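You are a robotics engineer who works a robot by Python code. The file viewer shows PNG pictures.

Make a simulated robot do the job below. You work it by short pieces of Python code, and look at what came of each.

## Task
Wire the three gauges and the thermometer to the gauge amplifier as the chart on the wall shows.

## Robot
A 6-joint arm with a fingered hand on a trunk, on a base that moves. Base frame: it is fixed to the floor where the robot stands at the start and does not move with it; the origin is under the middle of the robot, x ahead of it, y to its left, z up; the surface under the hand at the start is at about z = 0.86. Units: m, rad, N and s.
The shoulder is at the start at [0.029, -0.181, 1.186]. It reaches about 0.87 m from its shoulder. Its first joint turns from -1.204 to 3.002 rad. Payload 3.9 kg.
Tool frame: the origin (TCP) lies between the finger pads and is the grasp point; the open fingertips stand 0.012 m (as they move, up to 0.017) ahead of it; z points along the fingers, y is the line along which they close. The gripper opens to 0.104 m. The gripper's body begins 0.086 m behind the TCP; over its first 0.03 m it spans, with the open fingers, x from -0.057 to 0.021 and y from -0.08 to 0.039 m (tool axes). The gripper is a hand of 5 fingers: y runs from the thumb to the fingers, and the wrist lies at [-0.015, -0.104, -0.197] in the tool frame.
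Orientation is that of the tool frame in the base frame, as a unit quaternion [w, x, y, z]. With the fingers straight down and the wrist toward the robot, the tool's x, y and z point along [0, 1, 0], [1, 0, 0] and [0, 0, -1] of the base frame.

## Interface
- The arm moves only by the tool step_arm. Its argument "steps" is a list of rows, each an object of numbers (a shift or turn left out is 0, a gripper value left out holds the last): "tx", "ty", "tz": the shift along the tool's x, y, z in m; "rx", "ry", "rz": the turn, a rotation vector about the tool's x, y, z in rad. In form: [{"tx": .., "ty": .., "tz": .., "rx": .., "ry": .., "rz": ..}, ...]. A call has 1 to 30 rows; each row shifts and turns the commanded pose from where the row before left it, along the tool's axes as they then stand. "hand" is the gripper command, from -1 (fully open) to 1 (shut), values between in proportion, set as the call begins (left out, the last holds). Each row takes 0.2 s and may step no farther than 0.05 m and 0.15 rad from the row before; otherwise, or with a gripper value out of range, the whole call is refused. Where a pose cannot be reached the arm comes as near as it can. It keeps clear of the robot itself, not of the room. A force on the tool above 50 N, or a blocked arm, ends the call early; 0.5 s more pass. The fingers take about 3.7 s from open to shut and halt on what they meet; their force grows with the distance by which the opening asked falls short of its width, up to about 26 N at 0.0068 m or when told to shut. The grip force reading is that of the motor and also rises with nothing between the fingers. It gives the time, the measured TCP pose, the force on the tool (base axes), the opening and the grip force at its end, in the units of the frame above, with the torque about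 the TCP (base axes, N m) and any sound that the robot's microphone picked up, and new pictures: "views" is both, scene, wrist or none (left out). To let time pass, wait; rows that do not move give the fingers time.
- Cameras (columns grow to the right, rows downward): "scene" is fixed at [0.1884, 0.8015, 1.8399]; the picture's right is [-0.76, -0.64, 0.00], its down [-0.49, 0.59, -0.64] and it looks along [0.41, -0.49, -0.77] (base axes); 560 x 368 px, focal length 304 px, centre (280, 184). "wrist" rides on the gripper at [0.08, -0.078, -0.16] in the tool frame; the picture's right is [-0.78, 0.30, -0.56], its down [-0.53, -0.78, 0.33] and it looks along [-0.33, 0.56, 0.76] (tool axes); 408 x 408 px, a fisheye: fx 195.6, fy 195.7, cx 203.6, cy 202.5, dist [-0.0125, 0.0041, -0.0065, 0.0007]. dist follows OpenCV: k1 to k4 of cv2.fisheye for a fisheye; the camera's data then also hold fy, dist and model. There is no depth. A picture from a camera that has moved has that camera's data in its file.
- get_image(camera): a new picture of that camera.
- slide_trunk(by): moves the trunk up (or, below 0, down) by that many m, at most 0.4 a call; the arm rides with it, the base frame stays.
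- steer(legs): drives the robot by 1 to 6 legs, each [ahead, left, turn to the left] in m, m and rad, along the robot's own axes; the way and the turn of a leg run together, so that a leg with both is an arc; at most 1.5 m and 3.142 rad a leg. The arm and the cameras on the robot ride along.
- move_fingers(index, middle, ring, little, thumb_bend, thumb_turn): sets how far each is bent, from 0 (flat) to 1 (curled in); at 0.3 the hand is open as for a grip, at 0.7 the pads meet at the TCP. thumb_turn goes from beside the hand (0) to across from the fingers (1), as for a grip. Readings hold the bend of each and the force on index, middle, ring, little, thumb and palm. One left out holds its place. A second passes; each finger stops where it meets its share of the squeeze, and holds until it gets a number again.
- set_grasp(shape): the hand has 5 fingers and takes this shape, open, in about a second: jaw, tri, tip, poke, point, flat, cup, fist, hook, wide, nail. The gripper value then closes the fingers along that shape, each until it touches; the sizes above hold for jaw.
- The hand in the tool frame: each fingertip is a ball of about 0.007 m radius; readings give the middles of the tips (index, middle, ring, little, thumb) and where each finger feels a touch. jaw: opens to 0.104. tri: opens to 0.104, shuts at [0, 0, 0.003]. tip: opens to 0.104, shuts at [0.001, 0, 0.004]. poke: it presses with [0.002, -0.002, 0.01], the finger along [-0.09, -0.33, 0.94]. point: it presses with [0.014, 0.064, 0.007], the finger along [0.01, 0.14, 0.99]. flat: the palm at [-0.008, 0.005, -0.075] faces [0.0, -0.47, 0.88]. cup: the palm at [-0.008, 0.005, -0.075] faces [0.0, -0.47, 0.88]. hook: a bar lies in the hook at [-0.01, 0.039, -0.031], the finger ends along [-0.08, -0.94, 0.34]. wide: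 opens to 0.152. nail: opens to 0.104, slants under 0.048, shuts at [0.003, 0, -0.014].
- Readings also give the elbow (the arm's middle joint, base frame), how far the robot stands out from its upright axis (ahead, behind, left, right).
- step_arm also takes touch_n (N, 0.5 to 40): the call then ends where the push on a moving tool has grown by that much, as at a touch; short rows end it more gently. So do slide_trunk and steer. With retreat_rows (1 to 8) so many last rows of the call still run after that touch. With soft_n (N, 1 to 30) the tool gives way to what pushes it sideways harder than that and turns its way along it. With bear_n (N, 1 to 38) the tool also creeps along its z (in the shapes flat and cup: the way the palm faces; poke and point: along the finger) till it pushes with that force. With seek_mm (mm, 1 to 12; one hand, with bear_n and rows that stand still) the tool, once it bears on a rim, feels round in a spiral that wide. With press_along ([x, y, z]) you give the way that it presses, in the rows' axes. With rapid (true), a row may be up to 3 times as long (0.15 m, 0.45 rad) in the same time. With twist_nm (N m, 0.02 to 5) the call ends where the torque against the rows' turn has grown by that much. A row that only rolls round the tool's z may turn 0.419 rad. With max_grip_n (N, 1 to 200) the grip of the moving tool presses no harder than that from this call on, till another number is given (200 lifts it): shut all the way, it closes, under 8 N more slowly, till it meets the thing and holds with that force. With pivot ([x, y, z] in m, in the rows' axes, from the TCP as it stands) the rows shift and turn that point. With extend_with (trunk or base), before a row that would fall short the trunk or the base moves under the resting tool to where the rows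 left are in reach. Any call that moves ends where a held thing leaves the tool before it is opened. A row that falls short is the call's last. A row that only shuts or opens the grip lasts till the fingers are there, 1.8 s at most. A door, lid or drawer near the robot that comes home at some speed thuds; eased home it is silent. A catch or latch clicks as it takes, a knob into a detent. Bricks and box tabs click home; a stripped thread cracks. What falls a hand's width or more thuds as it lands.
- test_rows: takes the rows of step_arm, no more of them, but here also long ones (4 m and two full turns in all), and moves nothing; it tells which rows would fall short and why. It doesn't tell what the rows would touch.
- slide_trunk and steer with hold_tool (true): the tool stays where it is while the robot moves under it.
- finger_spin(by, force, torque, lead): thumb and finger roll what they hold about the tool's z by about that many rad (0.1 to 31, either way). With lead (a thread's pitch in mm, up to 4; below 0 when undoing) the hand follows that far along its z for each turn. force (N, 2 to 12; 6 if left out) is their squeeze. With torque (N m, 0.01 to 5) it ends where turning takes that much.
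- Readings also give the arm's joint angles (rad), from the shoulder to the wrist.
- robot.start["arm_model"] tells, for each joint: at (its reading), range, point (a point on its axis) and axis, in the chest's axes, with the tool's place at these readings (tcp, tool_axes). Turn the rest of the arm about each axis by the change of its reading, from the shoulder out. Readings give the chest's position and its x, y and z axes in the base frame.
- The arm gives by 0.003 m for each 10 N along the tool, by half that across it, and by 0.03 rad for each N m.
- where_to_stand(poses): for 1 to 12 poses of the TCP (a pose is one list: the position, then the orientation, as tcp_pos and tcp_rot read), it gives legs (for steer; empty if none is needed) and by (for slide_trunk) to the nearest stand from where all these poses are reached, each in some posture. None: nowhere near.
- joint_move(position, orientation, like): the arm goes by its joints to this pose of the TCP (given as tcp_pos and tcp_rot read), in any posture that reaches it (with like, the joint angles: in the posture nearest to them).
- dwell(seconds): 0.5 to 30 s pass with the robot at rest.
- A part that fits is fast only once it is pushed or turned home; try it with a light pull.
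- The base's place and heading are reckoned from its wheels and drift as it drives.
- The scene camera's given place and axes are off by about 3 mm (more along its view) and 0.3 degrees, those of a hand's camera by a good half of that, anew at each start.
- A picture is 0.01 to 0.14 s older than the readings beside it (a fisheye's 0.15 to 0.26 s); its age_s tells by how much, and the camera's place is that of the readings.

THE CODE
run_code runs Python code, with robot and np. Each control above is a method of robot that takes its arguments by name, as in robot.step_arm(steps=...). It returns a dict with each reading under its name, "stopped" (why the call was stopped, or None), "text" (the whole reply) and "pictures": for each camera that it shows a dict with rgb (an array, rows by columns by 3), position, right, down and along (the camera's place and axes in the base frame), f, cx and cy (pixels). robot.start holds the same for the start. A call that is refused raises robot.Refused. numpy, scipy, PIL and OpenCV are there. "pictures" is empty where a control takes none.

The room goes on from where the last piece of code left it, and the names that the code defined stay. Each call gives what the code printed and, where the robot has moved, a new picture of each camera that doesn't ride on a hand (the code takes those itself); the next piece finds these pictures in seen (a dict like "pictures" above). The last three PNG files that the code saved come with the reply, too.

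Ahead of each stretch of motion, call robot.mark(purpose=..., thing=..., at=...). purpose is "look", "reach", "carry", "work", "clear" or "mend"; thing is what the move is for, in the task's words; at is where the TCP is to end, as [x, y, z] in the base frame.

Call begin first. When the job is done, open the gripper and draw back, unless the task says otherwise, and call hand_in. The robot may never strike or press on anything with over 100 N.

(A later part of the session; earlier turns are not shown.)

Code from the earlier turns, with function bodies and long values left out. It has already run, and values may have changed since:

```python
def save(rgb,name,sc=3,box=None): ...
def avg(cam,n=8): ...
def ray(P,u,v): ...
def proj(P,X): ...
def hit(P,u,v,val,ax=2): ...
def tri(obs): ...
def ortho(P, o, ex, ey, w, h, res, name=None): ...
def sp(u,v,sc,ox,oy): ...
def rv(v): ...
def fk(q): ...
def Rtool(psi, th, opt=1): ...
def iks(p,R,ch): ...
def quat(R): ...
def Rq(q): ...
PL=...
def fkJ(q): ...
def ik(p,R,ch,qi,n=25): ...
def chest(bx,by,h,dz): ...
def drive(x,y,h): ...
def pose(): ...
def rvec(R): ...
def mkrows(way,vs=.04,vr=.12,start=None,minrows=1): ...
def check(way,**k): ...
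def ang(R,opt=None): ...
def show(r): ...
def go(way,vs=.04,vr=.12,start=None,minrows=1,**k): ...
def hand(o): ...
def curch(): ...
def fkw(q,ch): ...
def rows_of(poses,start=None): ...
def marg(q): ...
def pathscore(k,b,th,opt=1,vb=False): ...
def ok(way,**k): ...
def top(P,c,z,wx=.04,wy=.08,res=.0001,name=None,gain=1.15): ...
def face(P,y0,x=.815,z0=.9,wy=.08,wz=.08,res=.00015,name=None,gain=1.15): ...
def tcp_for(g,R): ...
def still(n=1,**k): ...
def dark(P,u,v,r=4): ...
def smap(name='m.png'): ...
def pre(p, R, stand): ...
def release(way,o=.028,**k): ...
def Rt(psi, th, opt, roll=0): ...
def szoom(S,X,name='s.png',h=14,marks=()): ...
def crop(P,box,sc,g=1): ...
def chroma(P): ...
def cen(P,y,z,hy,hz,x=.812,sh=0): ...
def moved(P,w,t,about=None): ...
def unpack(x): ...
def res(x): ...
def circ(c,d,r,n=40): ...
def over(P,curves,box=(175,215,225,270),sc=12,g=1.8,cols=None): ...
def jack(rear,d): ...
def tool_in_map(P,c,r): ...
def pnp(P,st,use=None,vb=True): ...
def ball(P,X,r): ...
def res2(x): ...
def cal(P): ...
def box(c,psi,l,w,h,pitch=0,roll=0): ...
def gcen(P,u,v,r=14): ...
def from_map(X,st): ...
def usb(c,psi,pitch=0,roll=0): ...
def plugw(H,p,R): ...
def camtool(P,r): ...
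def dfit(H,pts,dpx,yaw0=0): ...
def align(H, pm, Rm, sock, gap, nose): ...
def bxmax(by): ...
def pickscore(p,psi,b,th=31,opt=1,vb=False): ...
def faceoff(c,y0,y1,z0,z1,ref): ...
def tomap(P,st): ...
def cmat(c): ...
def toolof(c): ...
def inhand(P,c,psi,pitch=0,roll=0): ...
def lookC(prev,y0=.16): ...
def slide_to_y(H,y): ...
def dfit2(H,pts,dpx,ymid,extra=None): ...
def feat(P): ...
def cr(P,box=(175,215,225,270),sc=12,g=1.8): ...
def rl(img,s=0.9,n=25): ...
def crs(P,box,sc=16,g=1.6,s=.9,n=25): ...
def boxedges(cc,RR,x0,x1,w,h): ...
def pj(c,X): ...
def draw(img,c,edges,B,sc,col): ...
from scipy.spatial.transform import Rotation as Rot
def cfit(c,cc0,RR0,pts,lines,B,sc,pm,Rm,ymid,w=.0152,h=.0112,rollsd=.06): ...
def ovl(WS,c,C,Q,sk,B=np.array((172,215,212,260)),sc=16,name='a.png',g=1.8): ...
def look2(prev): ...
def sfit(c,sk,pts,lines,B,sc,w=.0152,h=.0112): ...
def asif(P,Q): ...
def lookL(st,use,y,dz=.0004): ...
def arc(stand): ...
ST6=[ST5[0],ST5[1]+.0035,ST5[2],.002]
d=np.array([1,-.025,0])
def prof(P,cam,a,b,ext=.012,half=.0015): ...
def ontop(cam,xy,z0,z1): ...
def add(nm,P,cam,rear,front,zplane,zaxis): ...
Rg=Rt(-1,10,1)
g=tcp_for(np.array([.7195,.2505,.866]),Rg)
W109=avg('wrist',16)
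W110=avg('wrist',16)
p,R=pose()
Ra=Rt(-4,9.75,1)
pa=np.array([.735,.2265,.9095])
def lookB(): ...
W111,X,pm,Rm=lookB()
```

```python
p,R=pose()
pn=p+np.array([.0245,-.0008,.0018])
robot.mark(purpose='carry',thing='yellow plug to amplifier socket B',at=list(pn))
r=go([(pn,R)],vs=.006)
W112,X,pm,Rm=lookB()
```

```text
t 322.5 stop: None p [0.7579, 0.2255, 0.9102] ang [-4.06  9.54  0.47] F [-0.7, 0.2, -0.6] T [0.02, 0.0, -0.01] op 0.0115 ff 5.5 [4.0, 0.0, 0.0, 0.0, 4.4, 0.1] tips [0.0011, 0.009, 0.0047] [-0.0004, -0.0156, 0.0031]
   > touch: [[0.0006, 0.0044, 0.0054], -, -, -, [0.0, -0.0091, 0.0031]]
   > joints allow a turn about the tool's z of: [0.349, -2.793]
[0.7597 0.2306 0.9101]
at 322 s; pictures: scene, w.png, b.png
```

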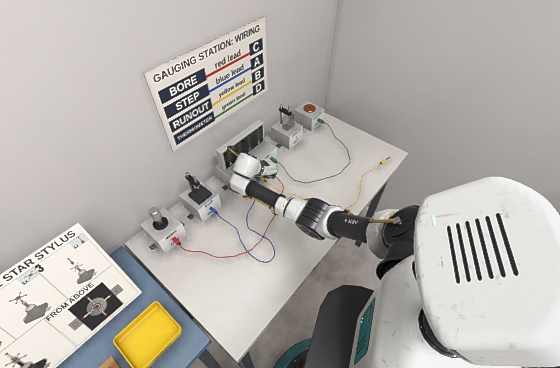

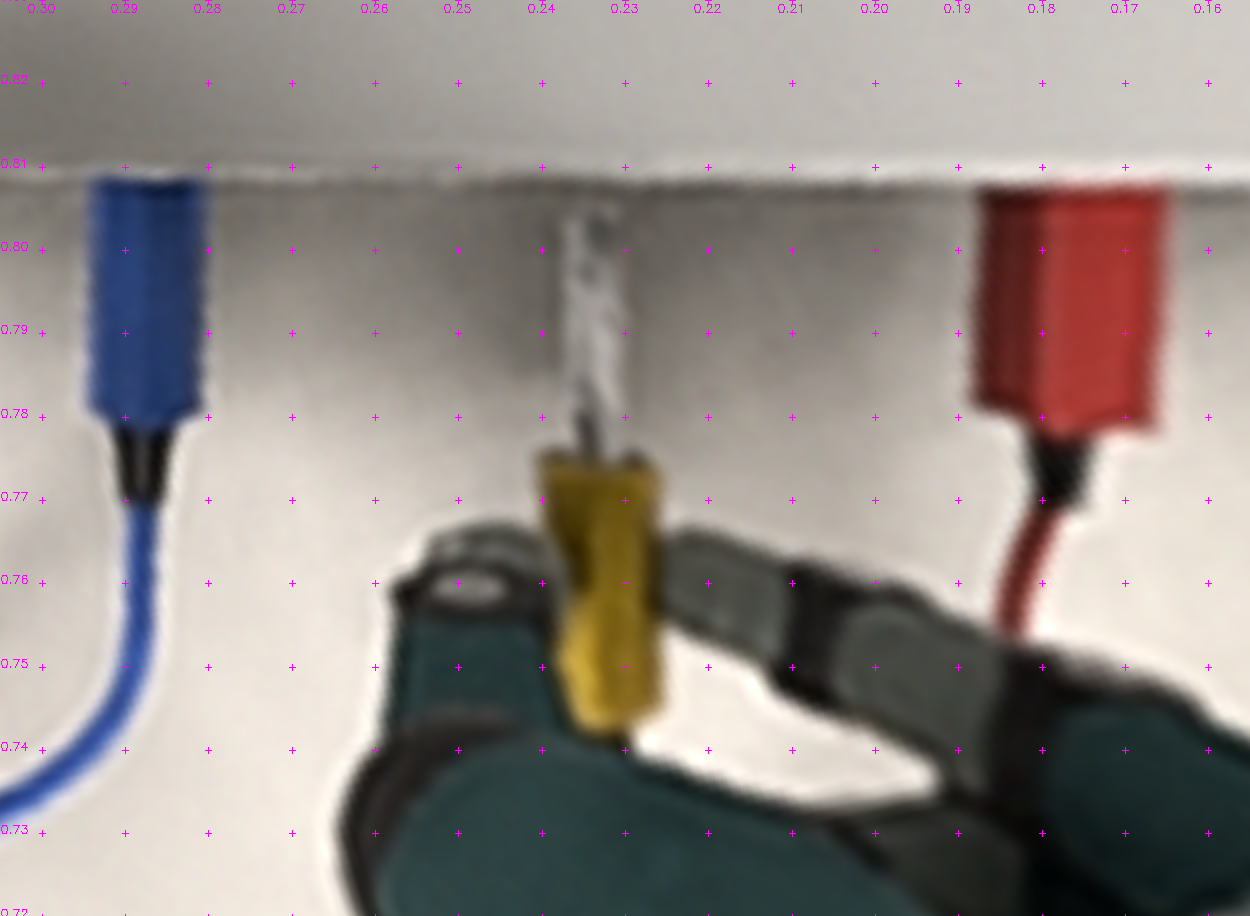

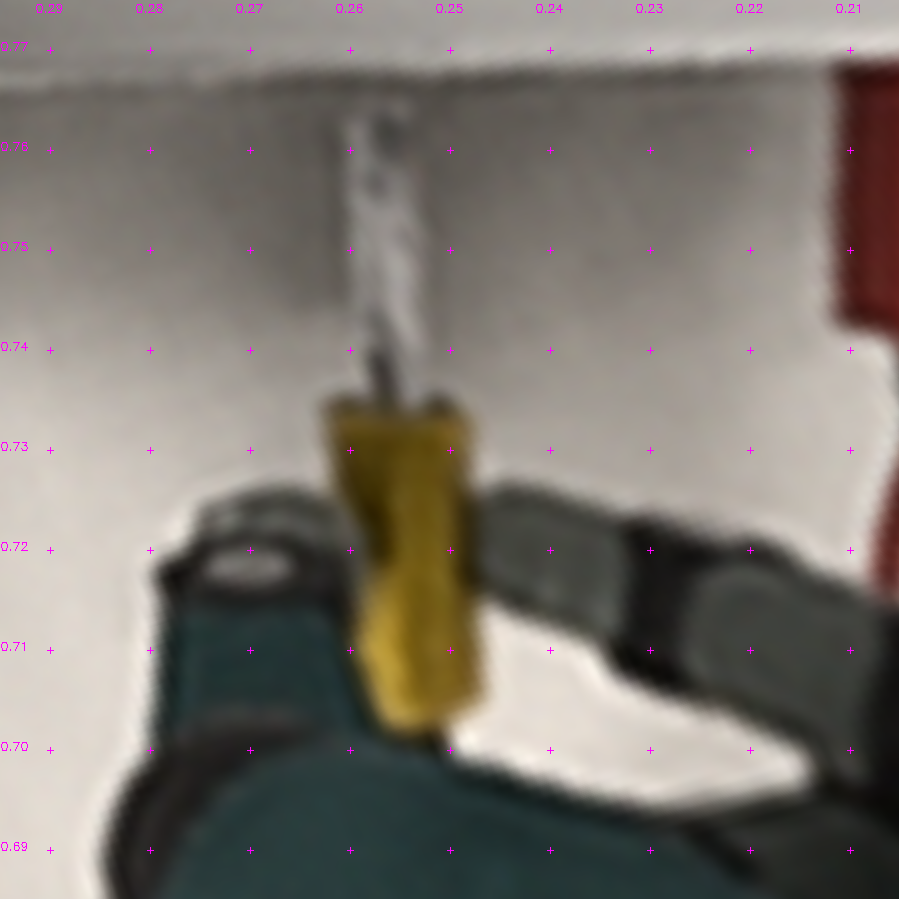

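```python
p,R=pose()
Rn=Rot.from_rotvec([0,0,np.radians(-2.2)]).as_matrix()@R
robot.mark(purpose='work',thing='yellow plug into amplifier socket B',at=list(p+d*.019))
r=go([(p+np.array([.002,-.0012,-.0005]),Rn)],vs=.001,vr=.02)
W113,X,pm,Rm=lookB()
```

```text
t 323.7 stop: None p [0.7623, 0.2262, 0.9106] ang [-6.37  9.45  0.51] F [-0.2, -0.1, -0.8] T [0.01, 0.03, -0.04] op 0.0115 ff 5.6 [4.1, 0.1, 0.0, 0.0, 4.4, 0.0] tips [0.0011, 0.009, 0.0047] [-0.0004, -0.0156, 0.0031]
   > touch: [[-0.0002, 0.0052, 0.0052], -, -, -, [-0.0003, -0.0095, 0.0034]]
   > joints allow a turn about the tool's z of: [0.175, -2.793]
[0.7645 0.2294 0.9093]
at 324 s; pictures: scene, w.png, b.png
```

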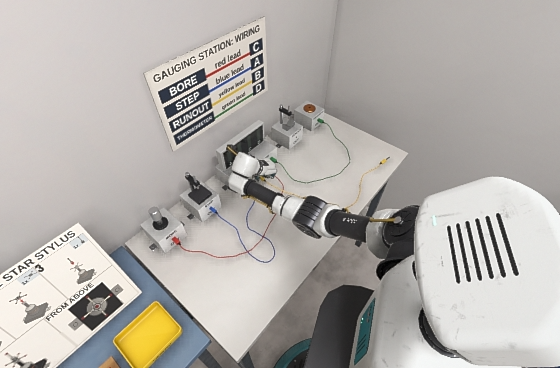

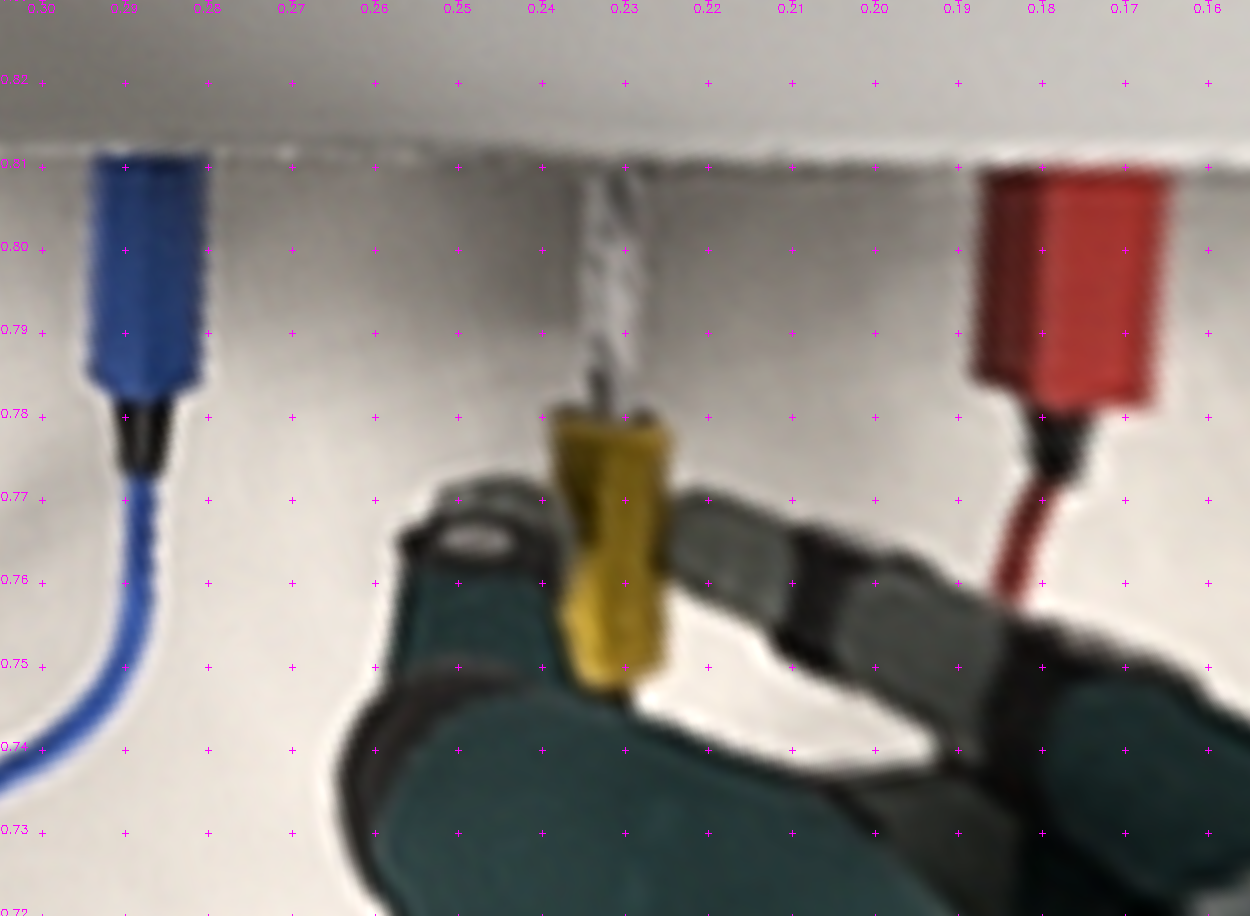

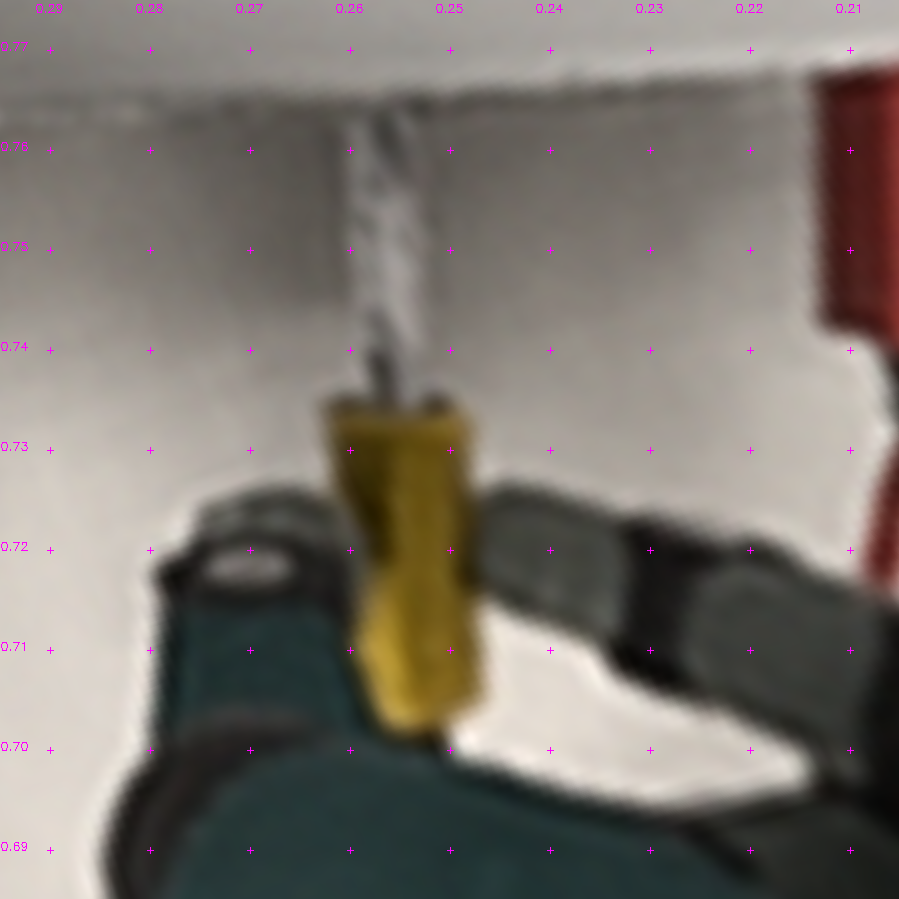

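```python
p,R=pose()
r=go([(p+np.array([.001,.0003,-.0003]),R),(p+d*.019+[0,.0003,-.0003],R)],vs=.0014,touch_n=2.5)
W114,X,pm,Rm=lookB()
```

```text
t 326.9 stop: stopped in row 14: the force on the tool changed by as much as was asked; the commanded pose now lies on the row's line, as far along as the tool got p [0.775, 0.2246, 0.909] ang [-6.26  9.45  0.52] F [-1.6, 0.0, 0.4] T [0.01, 0.01, 0.02] op 0.0104 ff 7.9 [6.0, 0.0, 0.0, 0.0, 6.7, 0.0] tips [0.0021, 0.0095, 0.0027] [-0.0004, -0.0156, 0.0031]
   > touch: [[0.0015, 0.0041, 0.0046], -, -, -, [-0.0002, -0.0098, 0.0043]]
   > joints allow a turn about the tool's z of: [0.175, -2.618]
   > stopped in row 14: the force on the tool changed by as much as was asked; the commanded pose now lies on the row's line, as far along as the tool got
[0.7768 0.23   0.9096]
at 327 s; pictures: scene, w.png, b.png
```

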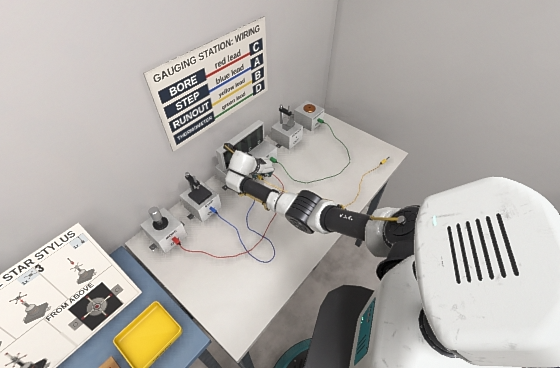

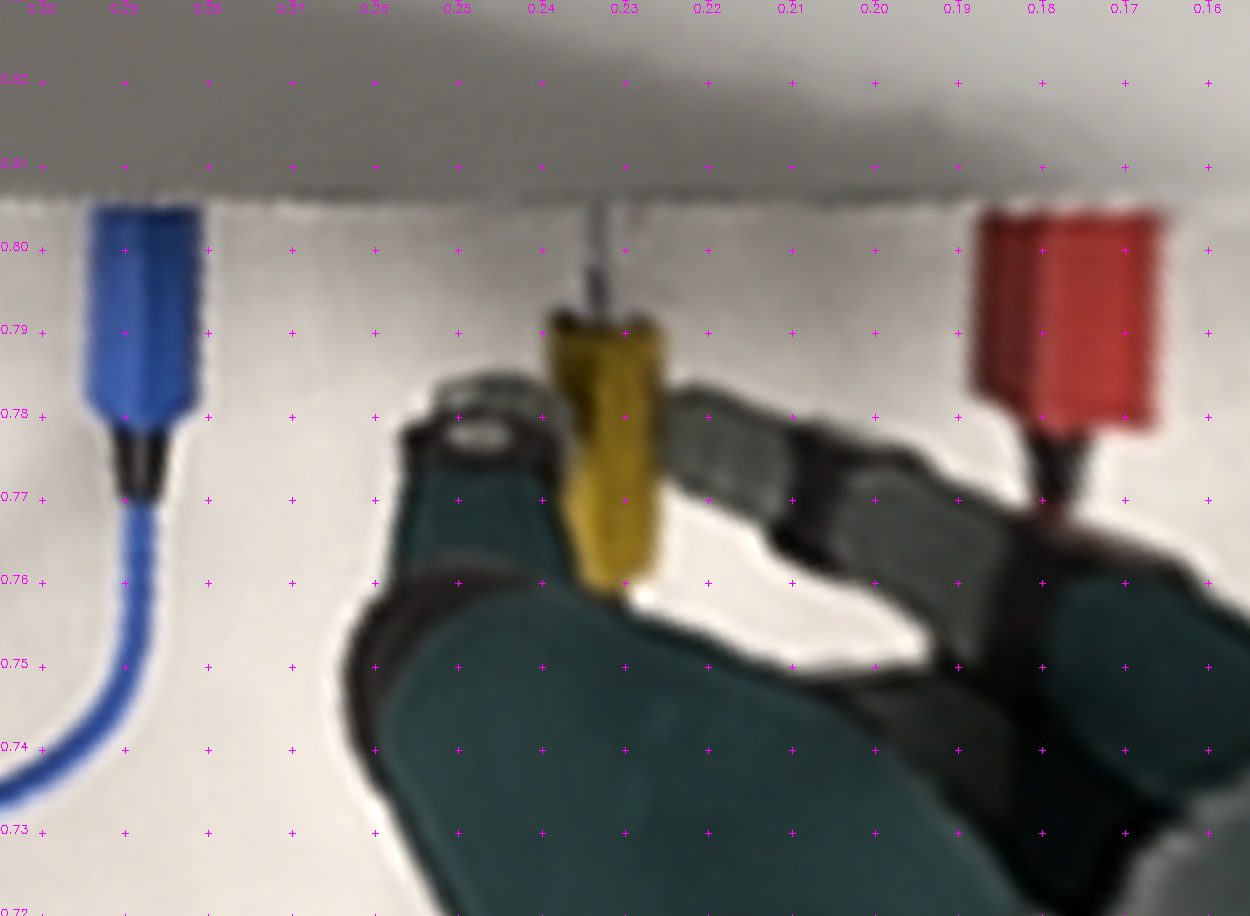

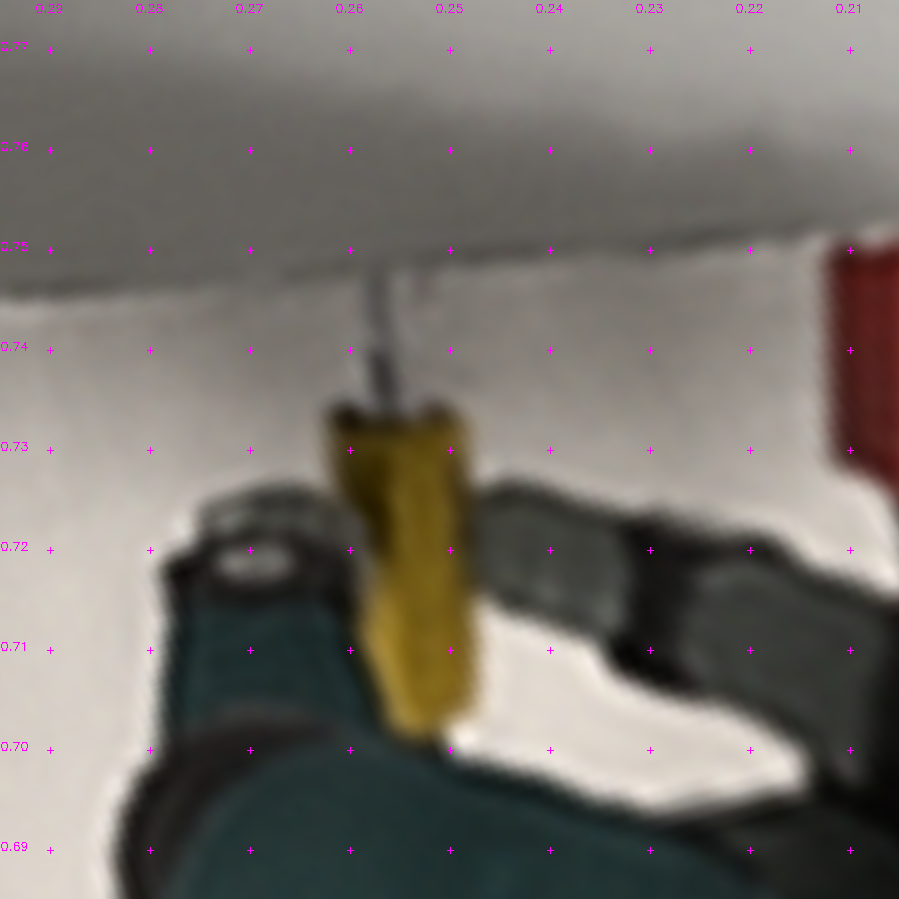

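```python
p,R=pose()
r=go([(p+d*.007,R)],vs=.002,touch_n=4)
W115,X,pm,Rm=lookB()
```

```text
t 328.5 stop: stopped in row 5: the force on the tool changed by as much as was asked; the commanded pose now lies on the row's line, as far along as the tool got p [0.7787, 0.2247, 0.911] ang [-6.37  9.45  0.51] F [-2.7, 0.9, 1.3] T [0.0, 0.01, 0.01] op 0.0087 ff 10.9 [9.2, 0.1, 0.0, 0.0, 9.7, 0.0] tips [0.0007, 0.0084, 0.0029] [-0.0003, -0.0131, 0.0027]
   > touch: [[0.0011, 0.004, 0.0034], -, -, -, [0.0003, -0.0096, 0.0044]]
   > joints allow a turn about the tool's z of: [0.0, -2.618]
   > stopped in row 5: the force on the tool changed by as much as was asked; the commanded pose now lies on the row's line, as far along as the tool got
[0.7812 0.2295 0.9099]
at 328 s; pictures: scene, w.png, b.png
```

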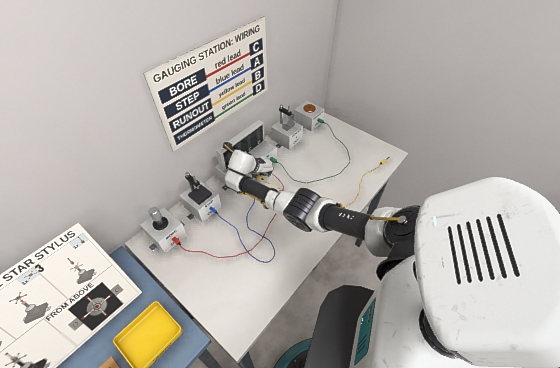

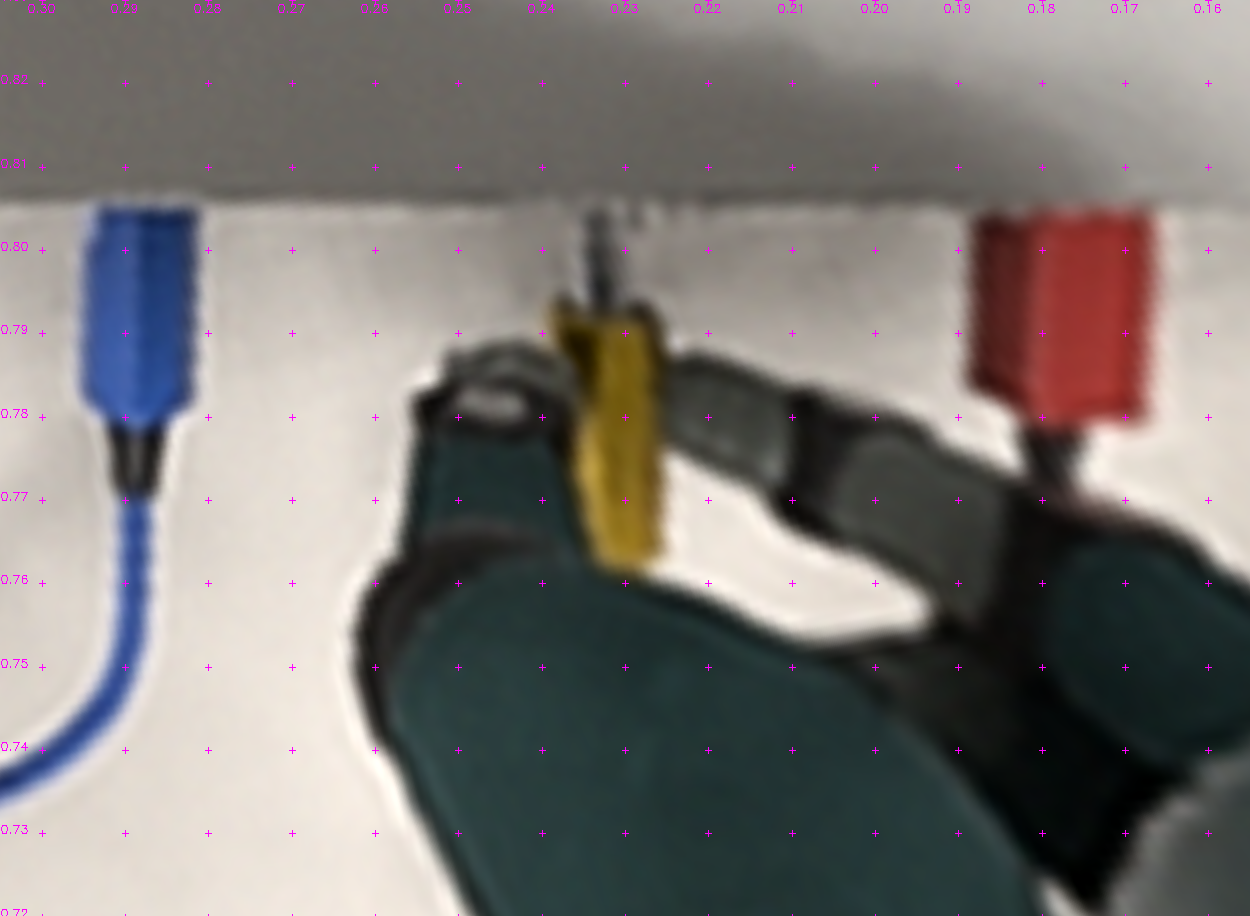

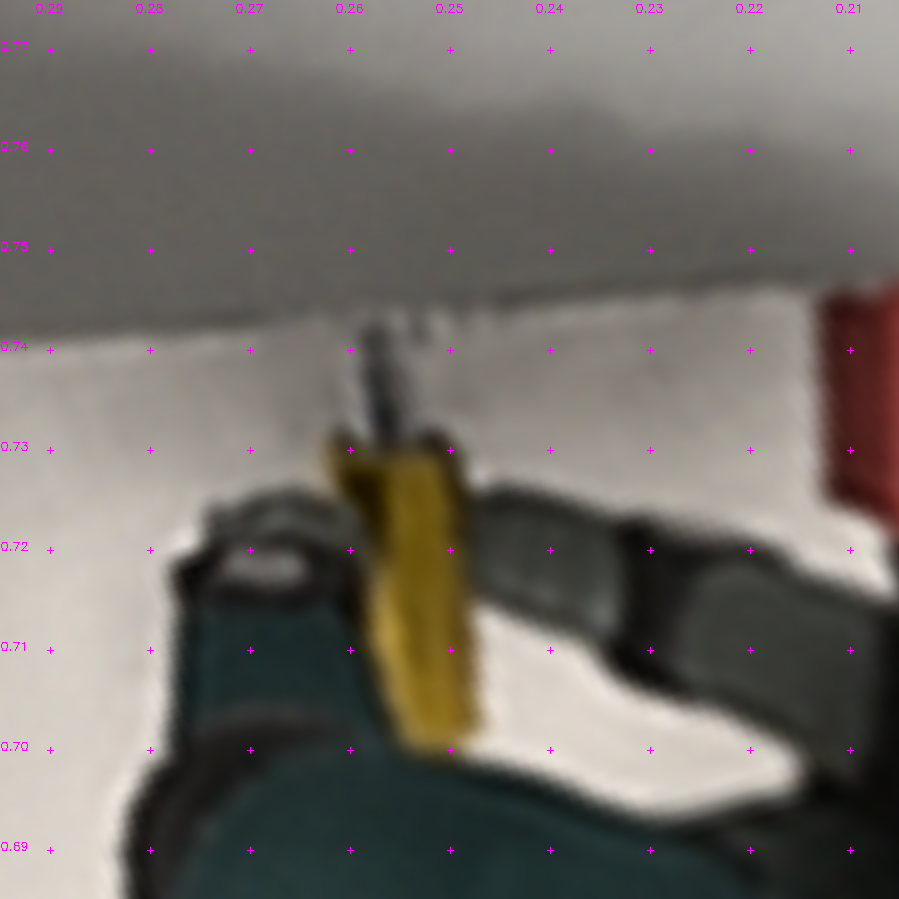

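```python
r=still(1,hand=hand(.022),max_grip_n=200)
p,R=pose()
Rn=Rt(-2,30,1)
r=go([(p+np.array([-.0098,.003,-.0035]),Rn)],vs=.004,vr=.08)
W116=avg('wrist',16);c=tomap(W116,ST6);pm,Rm=toolof(c);print(pm)
X=dict(c);X['rgb']=rl(W116['rgb'],.9,15)
top(X,[.775,.23],.9040,wx=.11,wy=.15,res=.00012,name='w.png',gain=1.3)
```

```text
t 329.9 stop: None p [0.7793, 0.2224, 0.9103] ang [-6.37  9.45  0.51] F [-0.5, -0.1, -0.2] T [0.0, 0.01, 0.0] op 0.0234 ff 0.2 [0.1, 0.0, 0.0, 0.0, 0.0, 0.1] tips [0.0003, 0.0184, 0.0044] [-0.0004, -0.0194, 0.0026]
   > mean force: [-0.71, -0.03, 0.38]
   > joints allow a turn about the tool's z of: [0.0, -2.618]
t 331.6 stop: None p [0.7696, 0.2274, 0.9071] ang [-1.83 30.27 -0.26] F [-0.2, 0.2, -0.3] T [0.02, -0.01, 0.0] op 0.0236 ff 0.1 [0.1, 0.0, 0.1, 0.1, 0.0, 0.0] tips [0.0003, 0.0184, 0.0044] [-0.0004, -0.0194, 0.0026]
   > joints allow a turn about the tool's z of: [1.222, -1.571]
[0.7715 0.2327 0.9066]
at 332 s; pictures: scene, w.png
```

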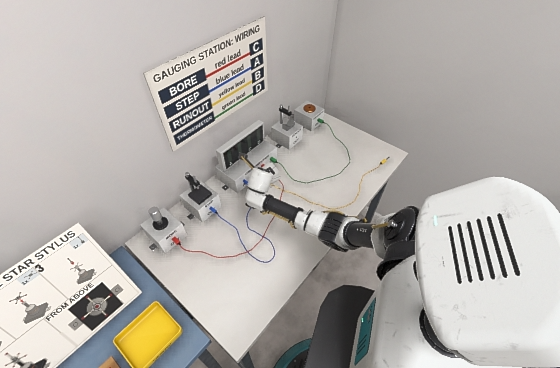

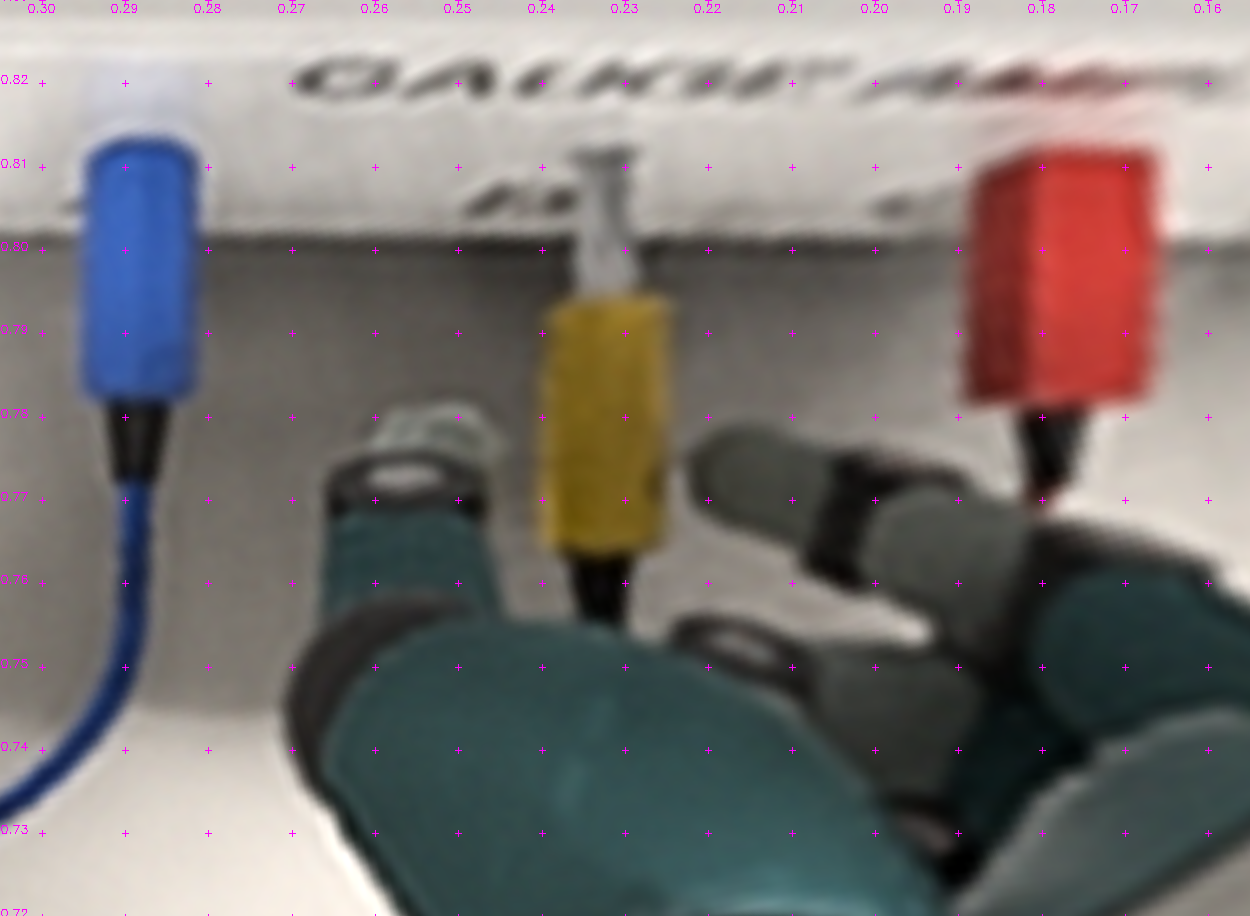

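```python
r=still(1,hand=1)
p,R=pose()
robot.mark(purpose='work',thing='yellow plug home in amplifier socket B',at=list(p+d*.018))
if r['finger forces'][0]>8:
    r=go([(p+d*.026,R)],vs=.0025,touch_n=20)
def lookB2():
    W=avg('wrist',16);c=tomap(W,ST6);pm,Rm=toolof(c);print(pm)
    X=dict(c);X['rgb']=rl(W['rgb'],.9,15)
    top(X,[.785,.23],.9040,wx=.09,wy=.15,res=.00012,name='w.png',gain=1.3)
    return W
W117=lookB2()
```

```text
t 333.1 stop: None p [0.7694, 0.2269, 0.9068] ang [-1.86 30.27 -0.15] F [-0.6, 1.1, -1.0] T [0.0, 0.03, -0.05] op 0.0112 ff 26.1 [23.3, 0.0, 0.0, 0.0, 23.1, 0.0] tips [0.0006, 0.0116, 0.0035] [-0.0005, -0.01, 0.0011]
   > mean force: [-0.08, 0.0, -0.02]
   > touch: [[0.0006, 0.0081, 0.0034], -, -, -, [-0.0001, -0.005, 0.0029]]
   > joints allow a turn about the tool's z of: [1.222, -1.571]
t 335.8 stop: stopped in row 11: the force on the tool changed by as much as was asked; the commanded pose now lies on the row's line, as far along as the tool got p [0.781, 0.2272, 0.9071] ang [-2.22 30.16 -0.12] F [-7.7, 2.1, 2.0] T [0.01, -0.01, -0.14] op 0.0106 ff 26.3 [23.0, 0.0, 0.0, 0.1, 25.1, 0.0] tips [0.0006, 0.0116, 0.0035] [-0.0048, -0.0105, 0.002]
   > touch: [[0.0016, 0.0091, 0.0026], -, -, -, [-0.0054, -0.0048, 0.0015]]
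   > joints allow a turn about the tool's z of: [1.047, -1.396]
   > stopped in row 11: the force on the tool changed by as much as was asked; the commanded pose now lies on the row's line, as far along as the tool got
[0.7828 0.2321 0.9071]
at 336 s; pictures: scene, w.png
```

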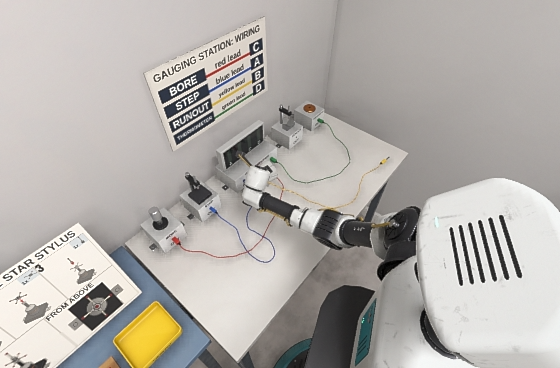

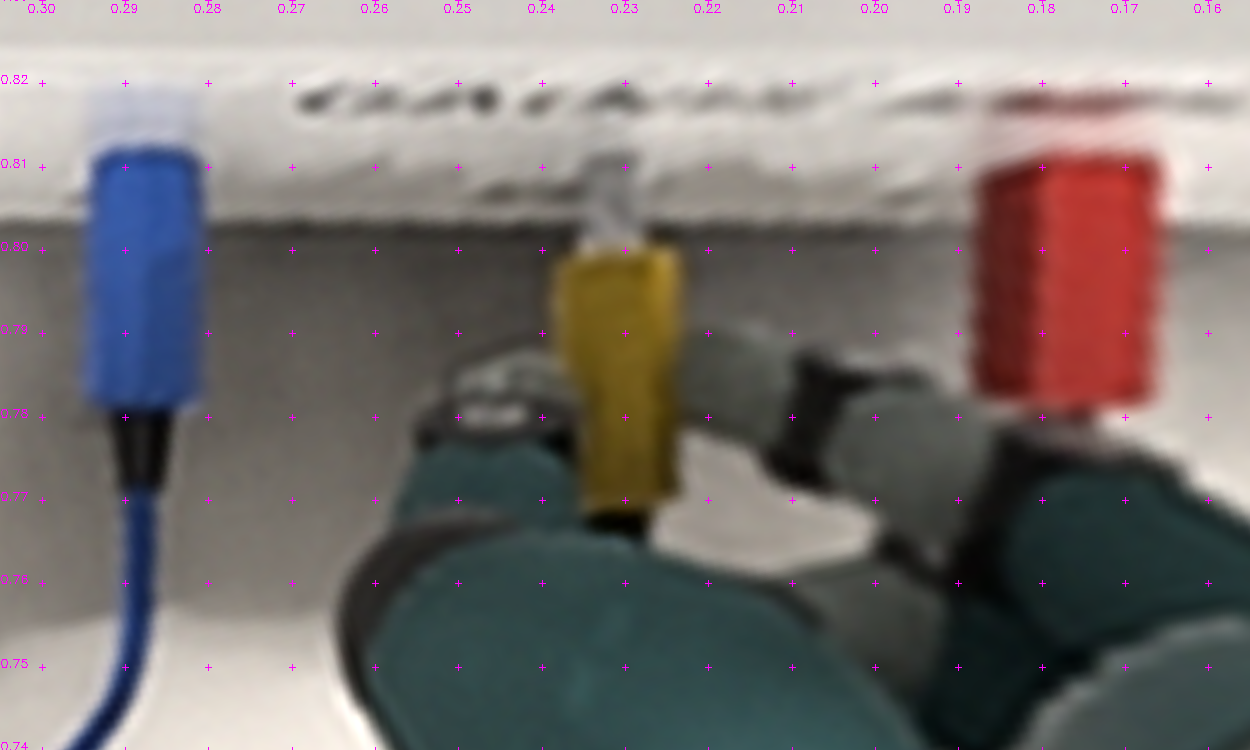

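```python
p,R=pose()
r=go([(p+[.001,.002,.0007],R),(p+d*.019+[0,.0025,.0007],R)],vs=.002,touch_n=14)
W118=lookB2()
```

```text
t 338.3 stop: stopped in row 10: the force on the tool changed by as much as was asked; the commanded pose now lies on the row's line, as far along as the tool got p [0.7848, 0.2275, 0.9083] ang [-2.47 29.54 -0.06] F [-8.5, -0.3, 1.9] T [0.0, -0.01, -0.19] op 0.0106 ff 26.1 [24.1, 0.1, 0.0, 0.0, 24.5, 0.0] tips [0.0006, 0.0116, 0.0035] [-0.0066, -0.0086, 0.001]
   > touch: [[0.0, 0.0093, 0.003], -, -, -, [-0.0057, -0.0049, 0.0011]]
   > joints allow a turn about the tool's z of: [0.873, -1.396]
   > stopped in row 10: the force on the tool changed by as much as was asked; the commanded pose now lies on the row's line, as far along as the tool got
[0.7866 0.232  0.9069]
at 338 s; pictures: scene, w.png
```

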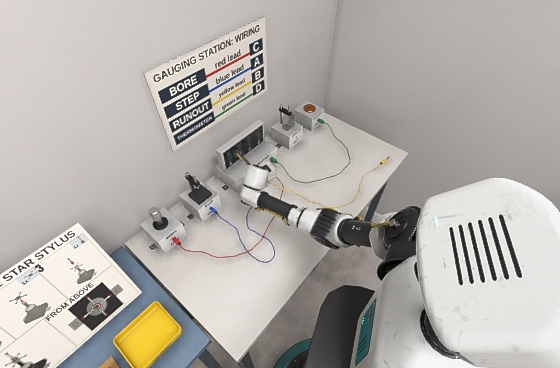

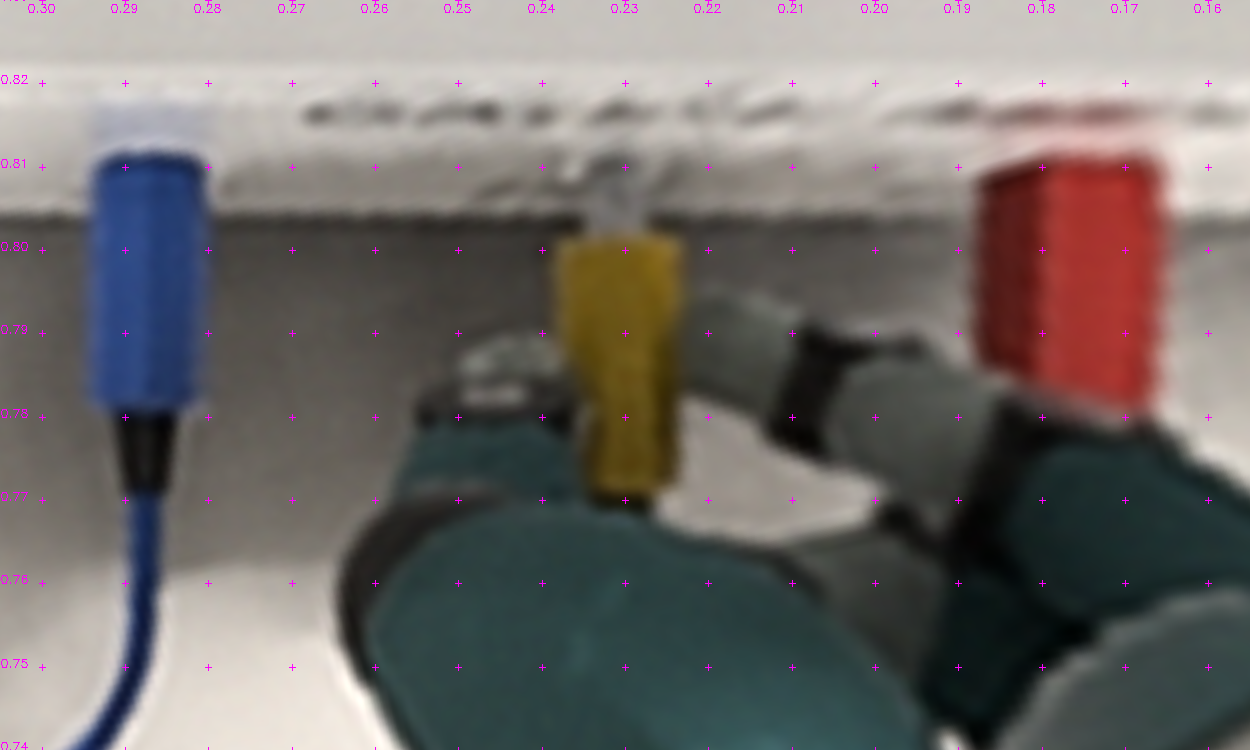

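```python
p,R=pose()
r=go([(p+[-.004,0,0],R)],vs=.004)
r=still(1,hand=hand(.021))
p,R=pose()
Rn=Rt(-13,30,1)
r=go([(np.array([.7788,.2275,.9068]),Rn)],vs=.004,vr=.08)
W119=lookB2()
```

```text
t 339.0 stop: None p [0.7843, 0.2274, 0.907] ang [-2.25 30.16 -0.01] F [-2.8, -2.4, 1.3] T [-0.02, -0.01, -0.11] op 0.0106 ff 26.8 [24.6, 0.0, 0.1, 0.0, 23.2, 0.0] tips [0.0006, 0.0116, 0.0035] [-0.0061, -0.0095, 0.0003]
   > touch: [[0.0006, 0.01, 0.0034], -, -, -, [-0.0062, -0.0051, 0.0011]]
   > joints allow a turn about the tool's z of: [0.873, -1.396]
t 340.3 stop: None p [0.7851, 0.2297, 0.9061] ang [-2.   30.02 -0.06] F [-0.2, 0.1, -1.3] T [-0.02, 0.0, -0.01] op 0.0216 ff 0.2 [0.0, 0.0, 0.0, 0.0, 0.0, 0.0] tips [0.0001, 0.0175, 0.0041] [-0.0024, -0.0184, 0.0022]
   > mean force: [-0.96, -0.77, 0.22]
   > joints allow a turn about the tool's z of: [0.873, -1.396]
t 341.7 stop: None p [0.7789, 0.2271, 0.9074] ang [-12.87  30.1    0.11] F [-0.8, 0.3, 0.0] T [0.03, -0.04, -0.01] op 0.0221 ff 0.1 [0.0, 0.0, 0.2, 0.1, 0.0, 0.0] tips [0.0001, 0.0175, 0.0041] [-0.0018, -0.0178, 0.0027]
   > joints allow a turn about the tool's z of: [0.873, -1.745]
[0.7808 0.2328 0.9079]
at 342 s; pictures: scene, w.png
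```

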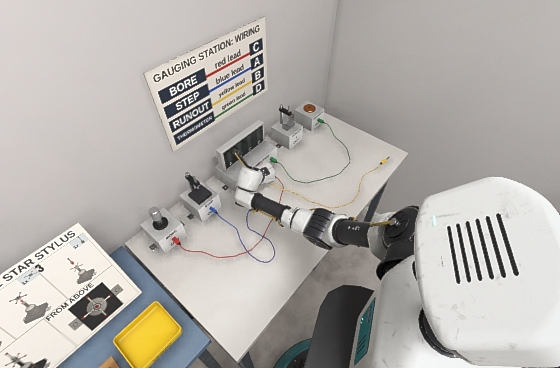

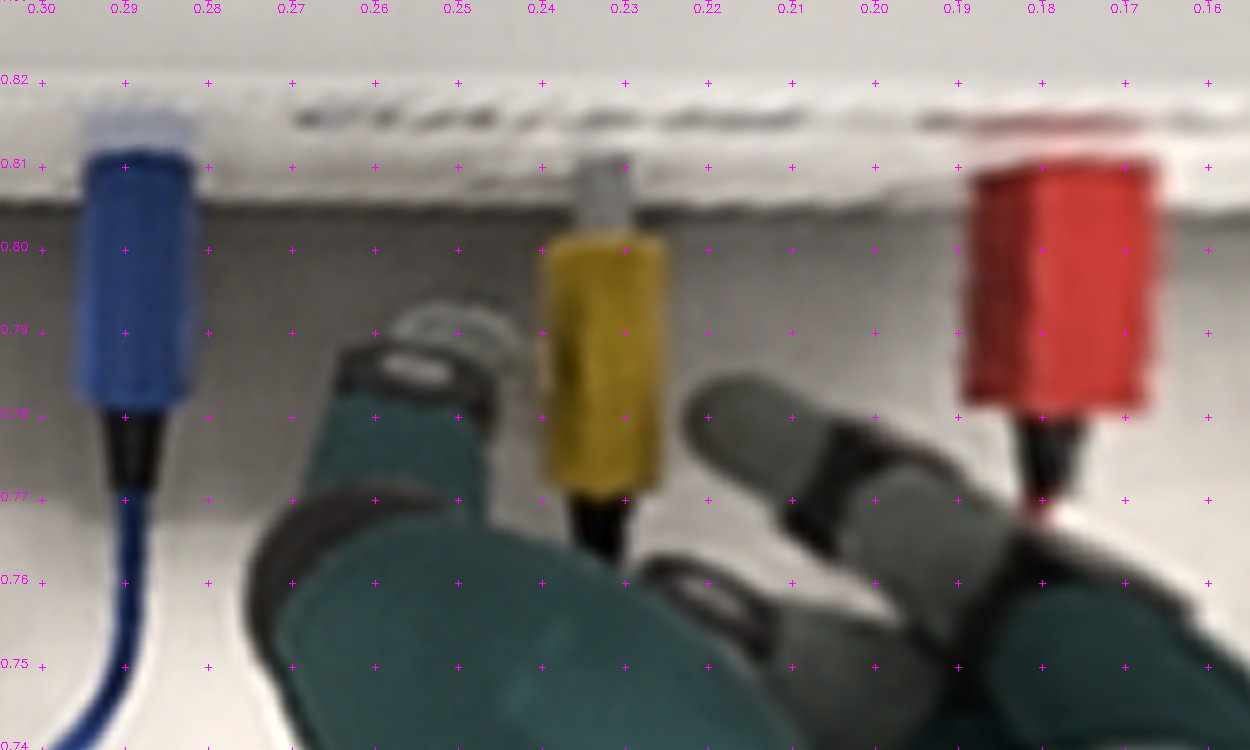

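```python
r=still(1,hand=1)
p,R=pose()
robot.mark(purpose='work',thing='yellow plug home in amplifier socket B',at=list(p+d*.011))
if r['finger forces'][0]>8:
    r=go([(p+d*.020+[0,.0008,0],R)],vs=.002,touch_n=22)
W120=lookB2()
```

```text
t 343.2 stop: None p [0.7793, 0.2275, 0.9076] ang [-12.87  30.1    0.11] F [-0.2, 0.4, 0.2] T [-0.03, 0.03, 0.02] op 0.0096 ff 25.9 [23.0, 0.0, 0.0, 0.1, 23.1, 0.0] tips [0.0014, 0.0109, 0.0034] [-0.001, -0.0104, 0.0019]
   > mean force: [-0.07, -0.1, 0.19]
   > touch: [[0.0002, 0.0067, 0.0023], -, -, -, [-0.0007, -0.0068, 0.0025]]
   > joints allow a turn about the tool's z of: [0.873, -1.745]
t 345.9 stop: None p [0.7933, 0.2266, 0.9079] ang [-12.76  29.63   0.19] F [-14.9, 2.6, 2.0] T [0.02, 0.04, -0.02] op 0.0097 ff 25.7 [23.3, 0.0, 0.1, 0.0, 26.2, 0.0] tips [0.0014, 0.0109, 0.0034] [-0.0026, -0.0115, 0.0014]
   > touch: [[0.0006, 0.0069, 0.0027], -, -, -, [-0.0022, -0.0061, 0.0023]]
   > joints allow a turn about the tool's z of: [0.524, -1.745]
   > heard: snap
[0.7952 0.2321 0.9078]
at 346 s; pictures: scene, w.png
```

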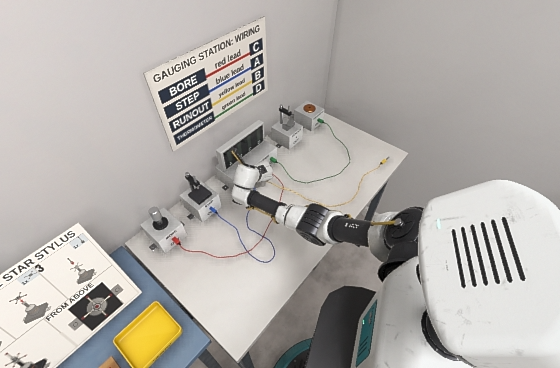

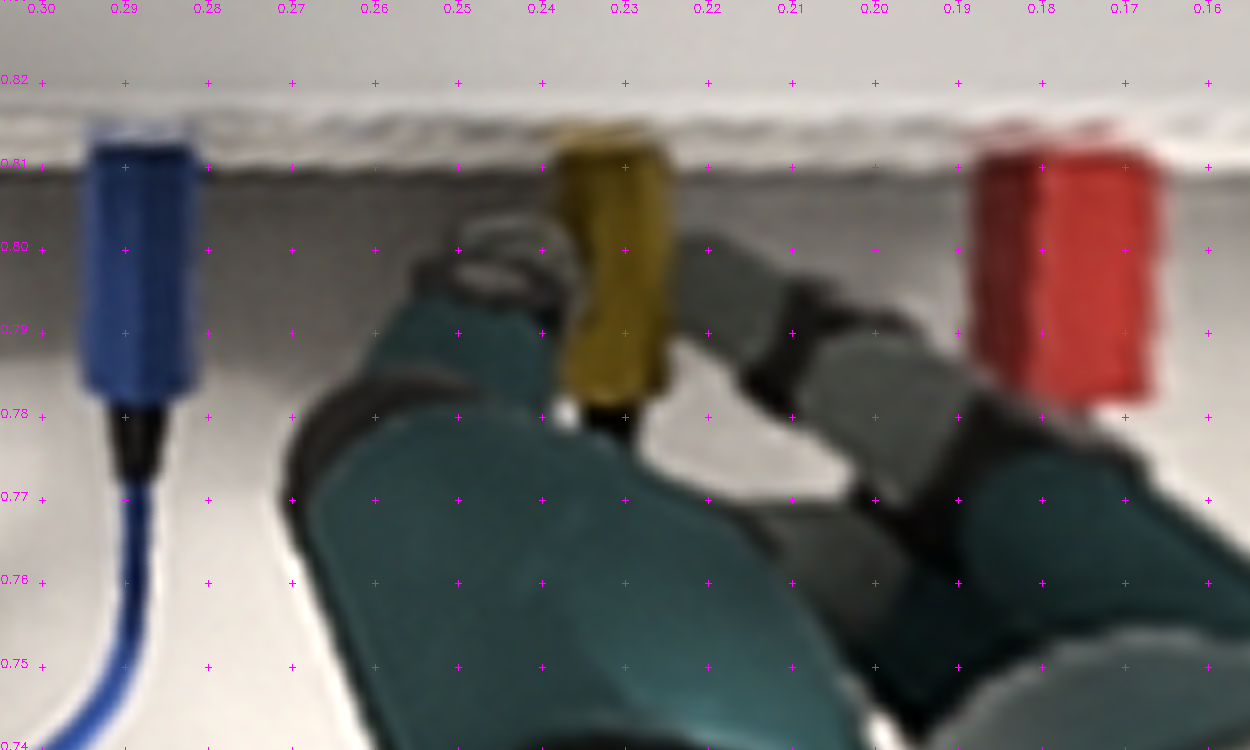

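```python
p,R=pose()
robot.mark(purpose='work',thing='light pull on yellow plug in socket B',at=list(p-d*.003))
r=go([(p-d*.0108,R)],vs=.0035)
W121=lookB2()
smap()
PL['yelR']=([0.44,-0.222],-97,-0.062)
for th in (10,20):
  for by in (0,.05,.1,.15):
    print(th,by,[(h,float(np.round(pathscore('yelR',(.135,by,h,.15),th,-1),2))) for h in (0,.1,.2,.3,.4,.5,.6,.7)])
```

```text
t 347.9 stop: None p [0.789, 0.2278, 0.9084] ang [-12.37  30.34  -0.02] F [3.9, 1.5, 1.3] T [-0.04, -0.03, 0.15] op 0.0092 ff 26.4 [25.0, 0.0, 0.0, 0.0, 25.1, 0.1] tips [0.0013, 0.01, 0.0042] [0.0005, -0.0107, 0.0022]
   > touch: [[-0.0006, 0.0068, 0.0031], -, -, -, [0.0005, -0.0067, 0.0027]]
   > joints allow a turn about the tool's z of: [0.698, -1.745]
[0.7916 0.231  0.9082]
10 0 [(0, -1.0), (0.1, -1.0), (0.2, -1.0), (0.3, -0.03), (0.4, 0.08), (0.5, 0.09), (0.6, 0.08), (0.7, -1.0)]
10 0.05 [(0, -1.0), (0.1, -1.0), (0.2, -1.0), (0.3, 0.13), (0.4, 0.12), (0.5, -1.0), (0.6, -1.0), (0.7, -1.0)]
10 0.1 [(0, -1.0), (0.1, -1.0), (0.2, -1.0), (0.3, -1.0), (0.4, -1.0), (0.5, -1.0), (0.6, -1.0), (0.7, -1.0)]
10 0.15 [(0, -1.0), (0.1, -1.0), (0.2, -1.0), (0.3, -1.0), (0.4, -1.0), (0.5, -1.0), (0.6, -1.0), (0.7, -1.0)]
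20 0 [(0, -1.0), (0.1, -0.43), (0.2, -0.32), (0.3, -0.22), (0.4, -0.11), (0.5, -0.01), (0.6, 0.07), (0.7, -1.0)]
20 0.05 [(0, -1.0), (0.1, -0.13), (0.2, -0.0), (0.3, 0.11), (0.4, 0.15), (0.5, 0.13), (0.6, -1.0), (0.7, -1.0)]
20 0.1 [(0, -1.0), (0.1, 0.01), (0.2, 0.21), (0.3, 0.19), (0.4, 0.02), (0.5, -1.0), (0.6, -1.0), (0.7, -1.0)]
20 0.15 [(0, -1.0), (0.1, -1.0), (0.2, 0.18), (0.3, -1.0), (0.4, -1.0), (0.5, -1.0), (0.6, -1.0), (0.7, -1.0)]
at 348 s; pictures: scene, w.png, m.png
```

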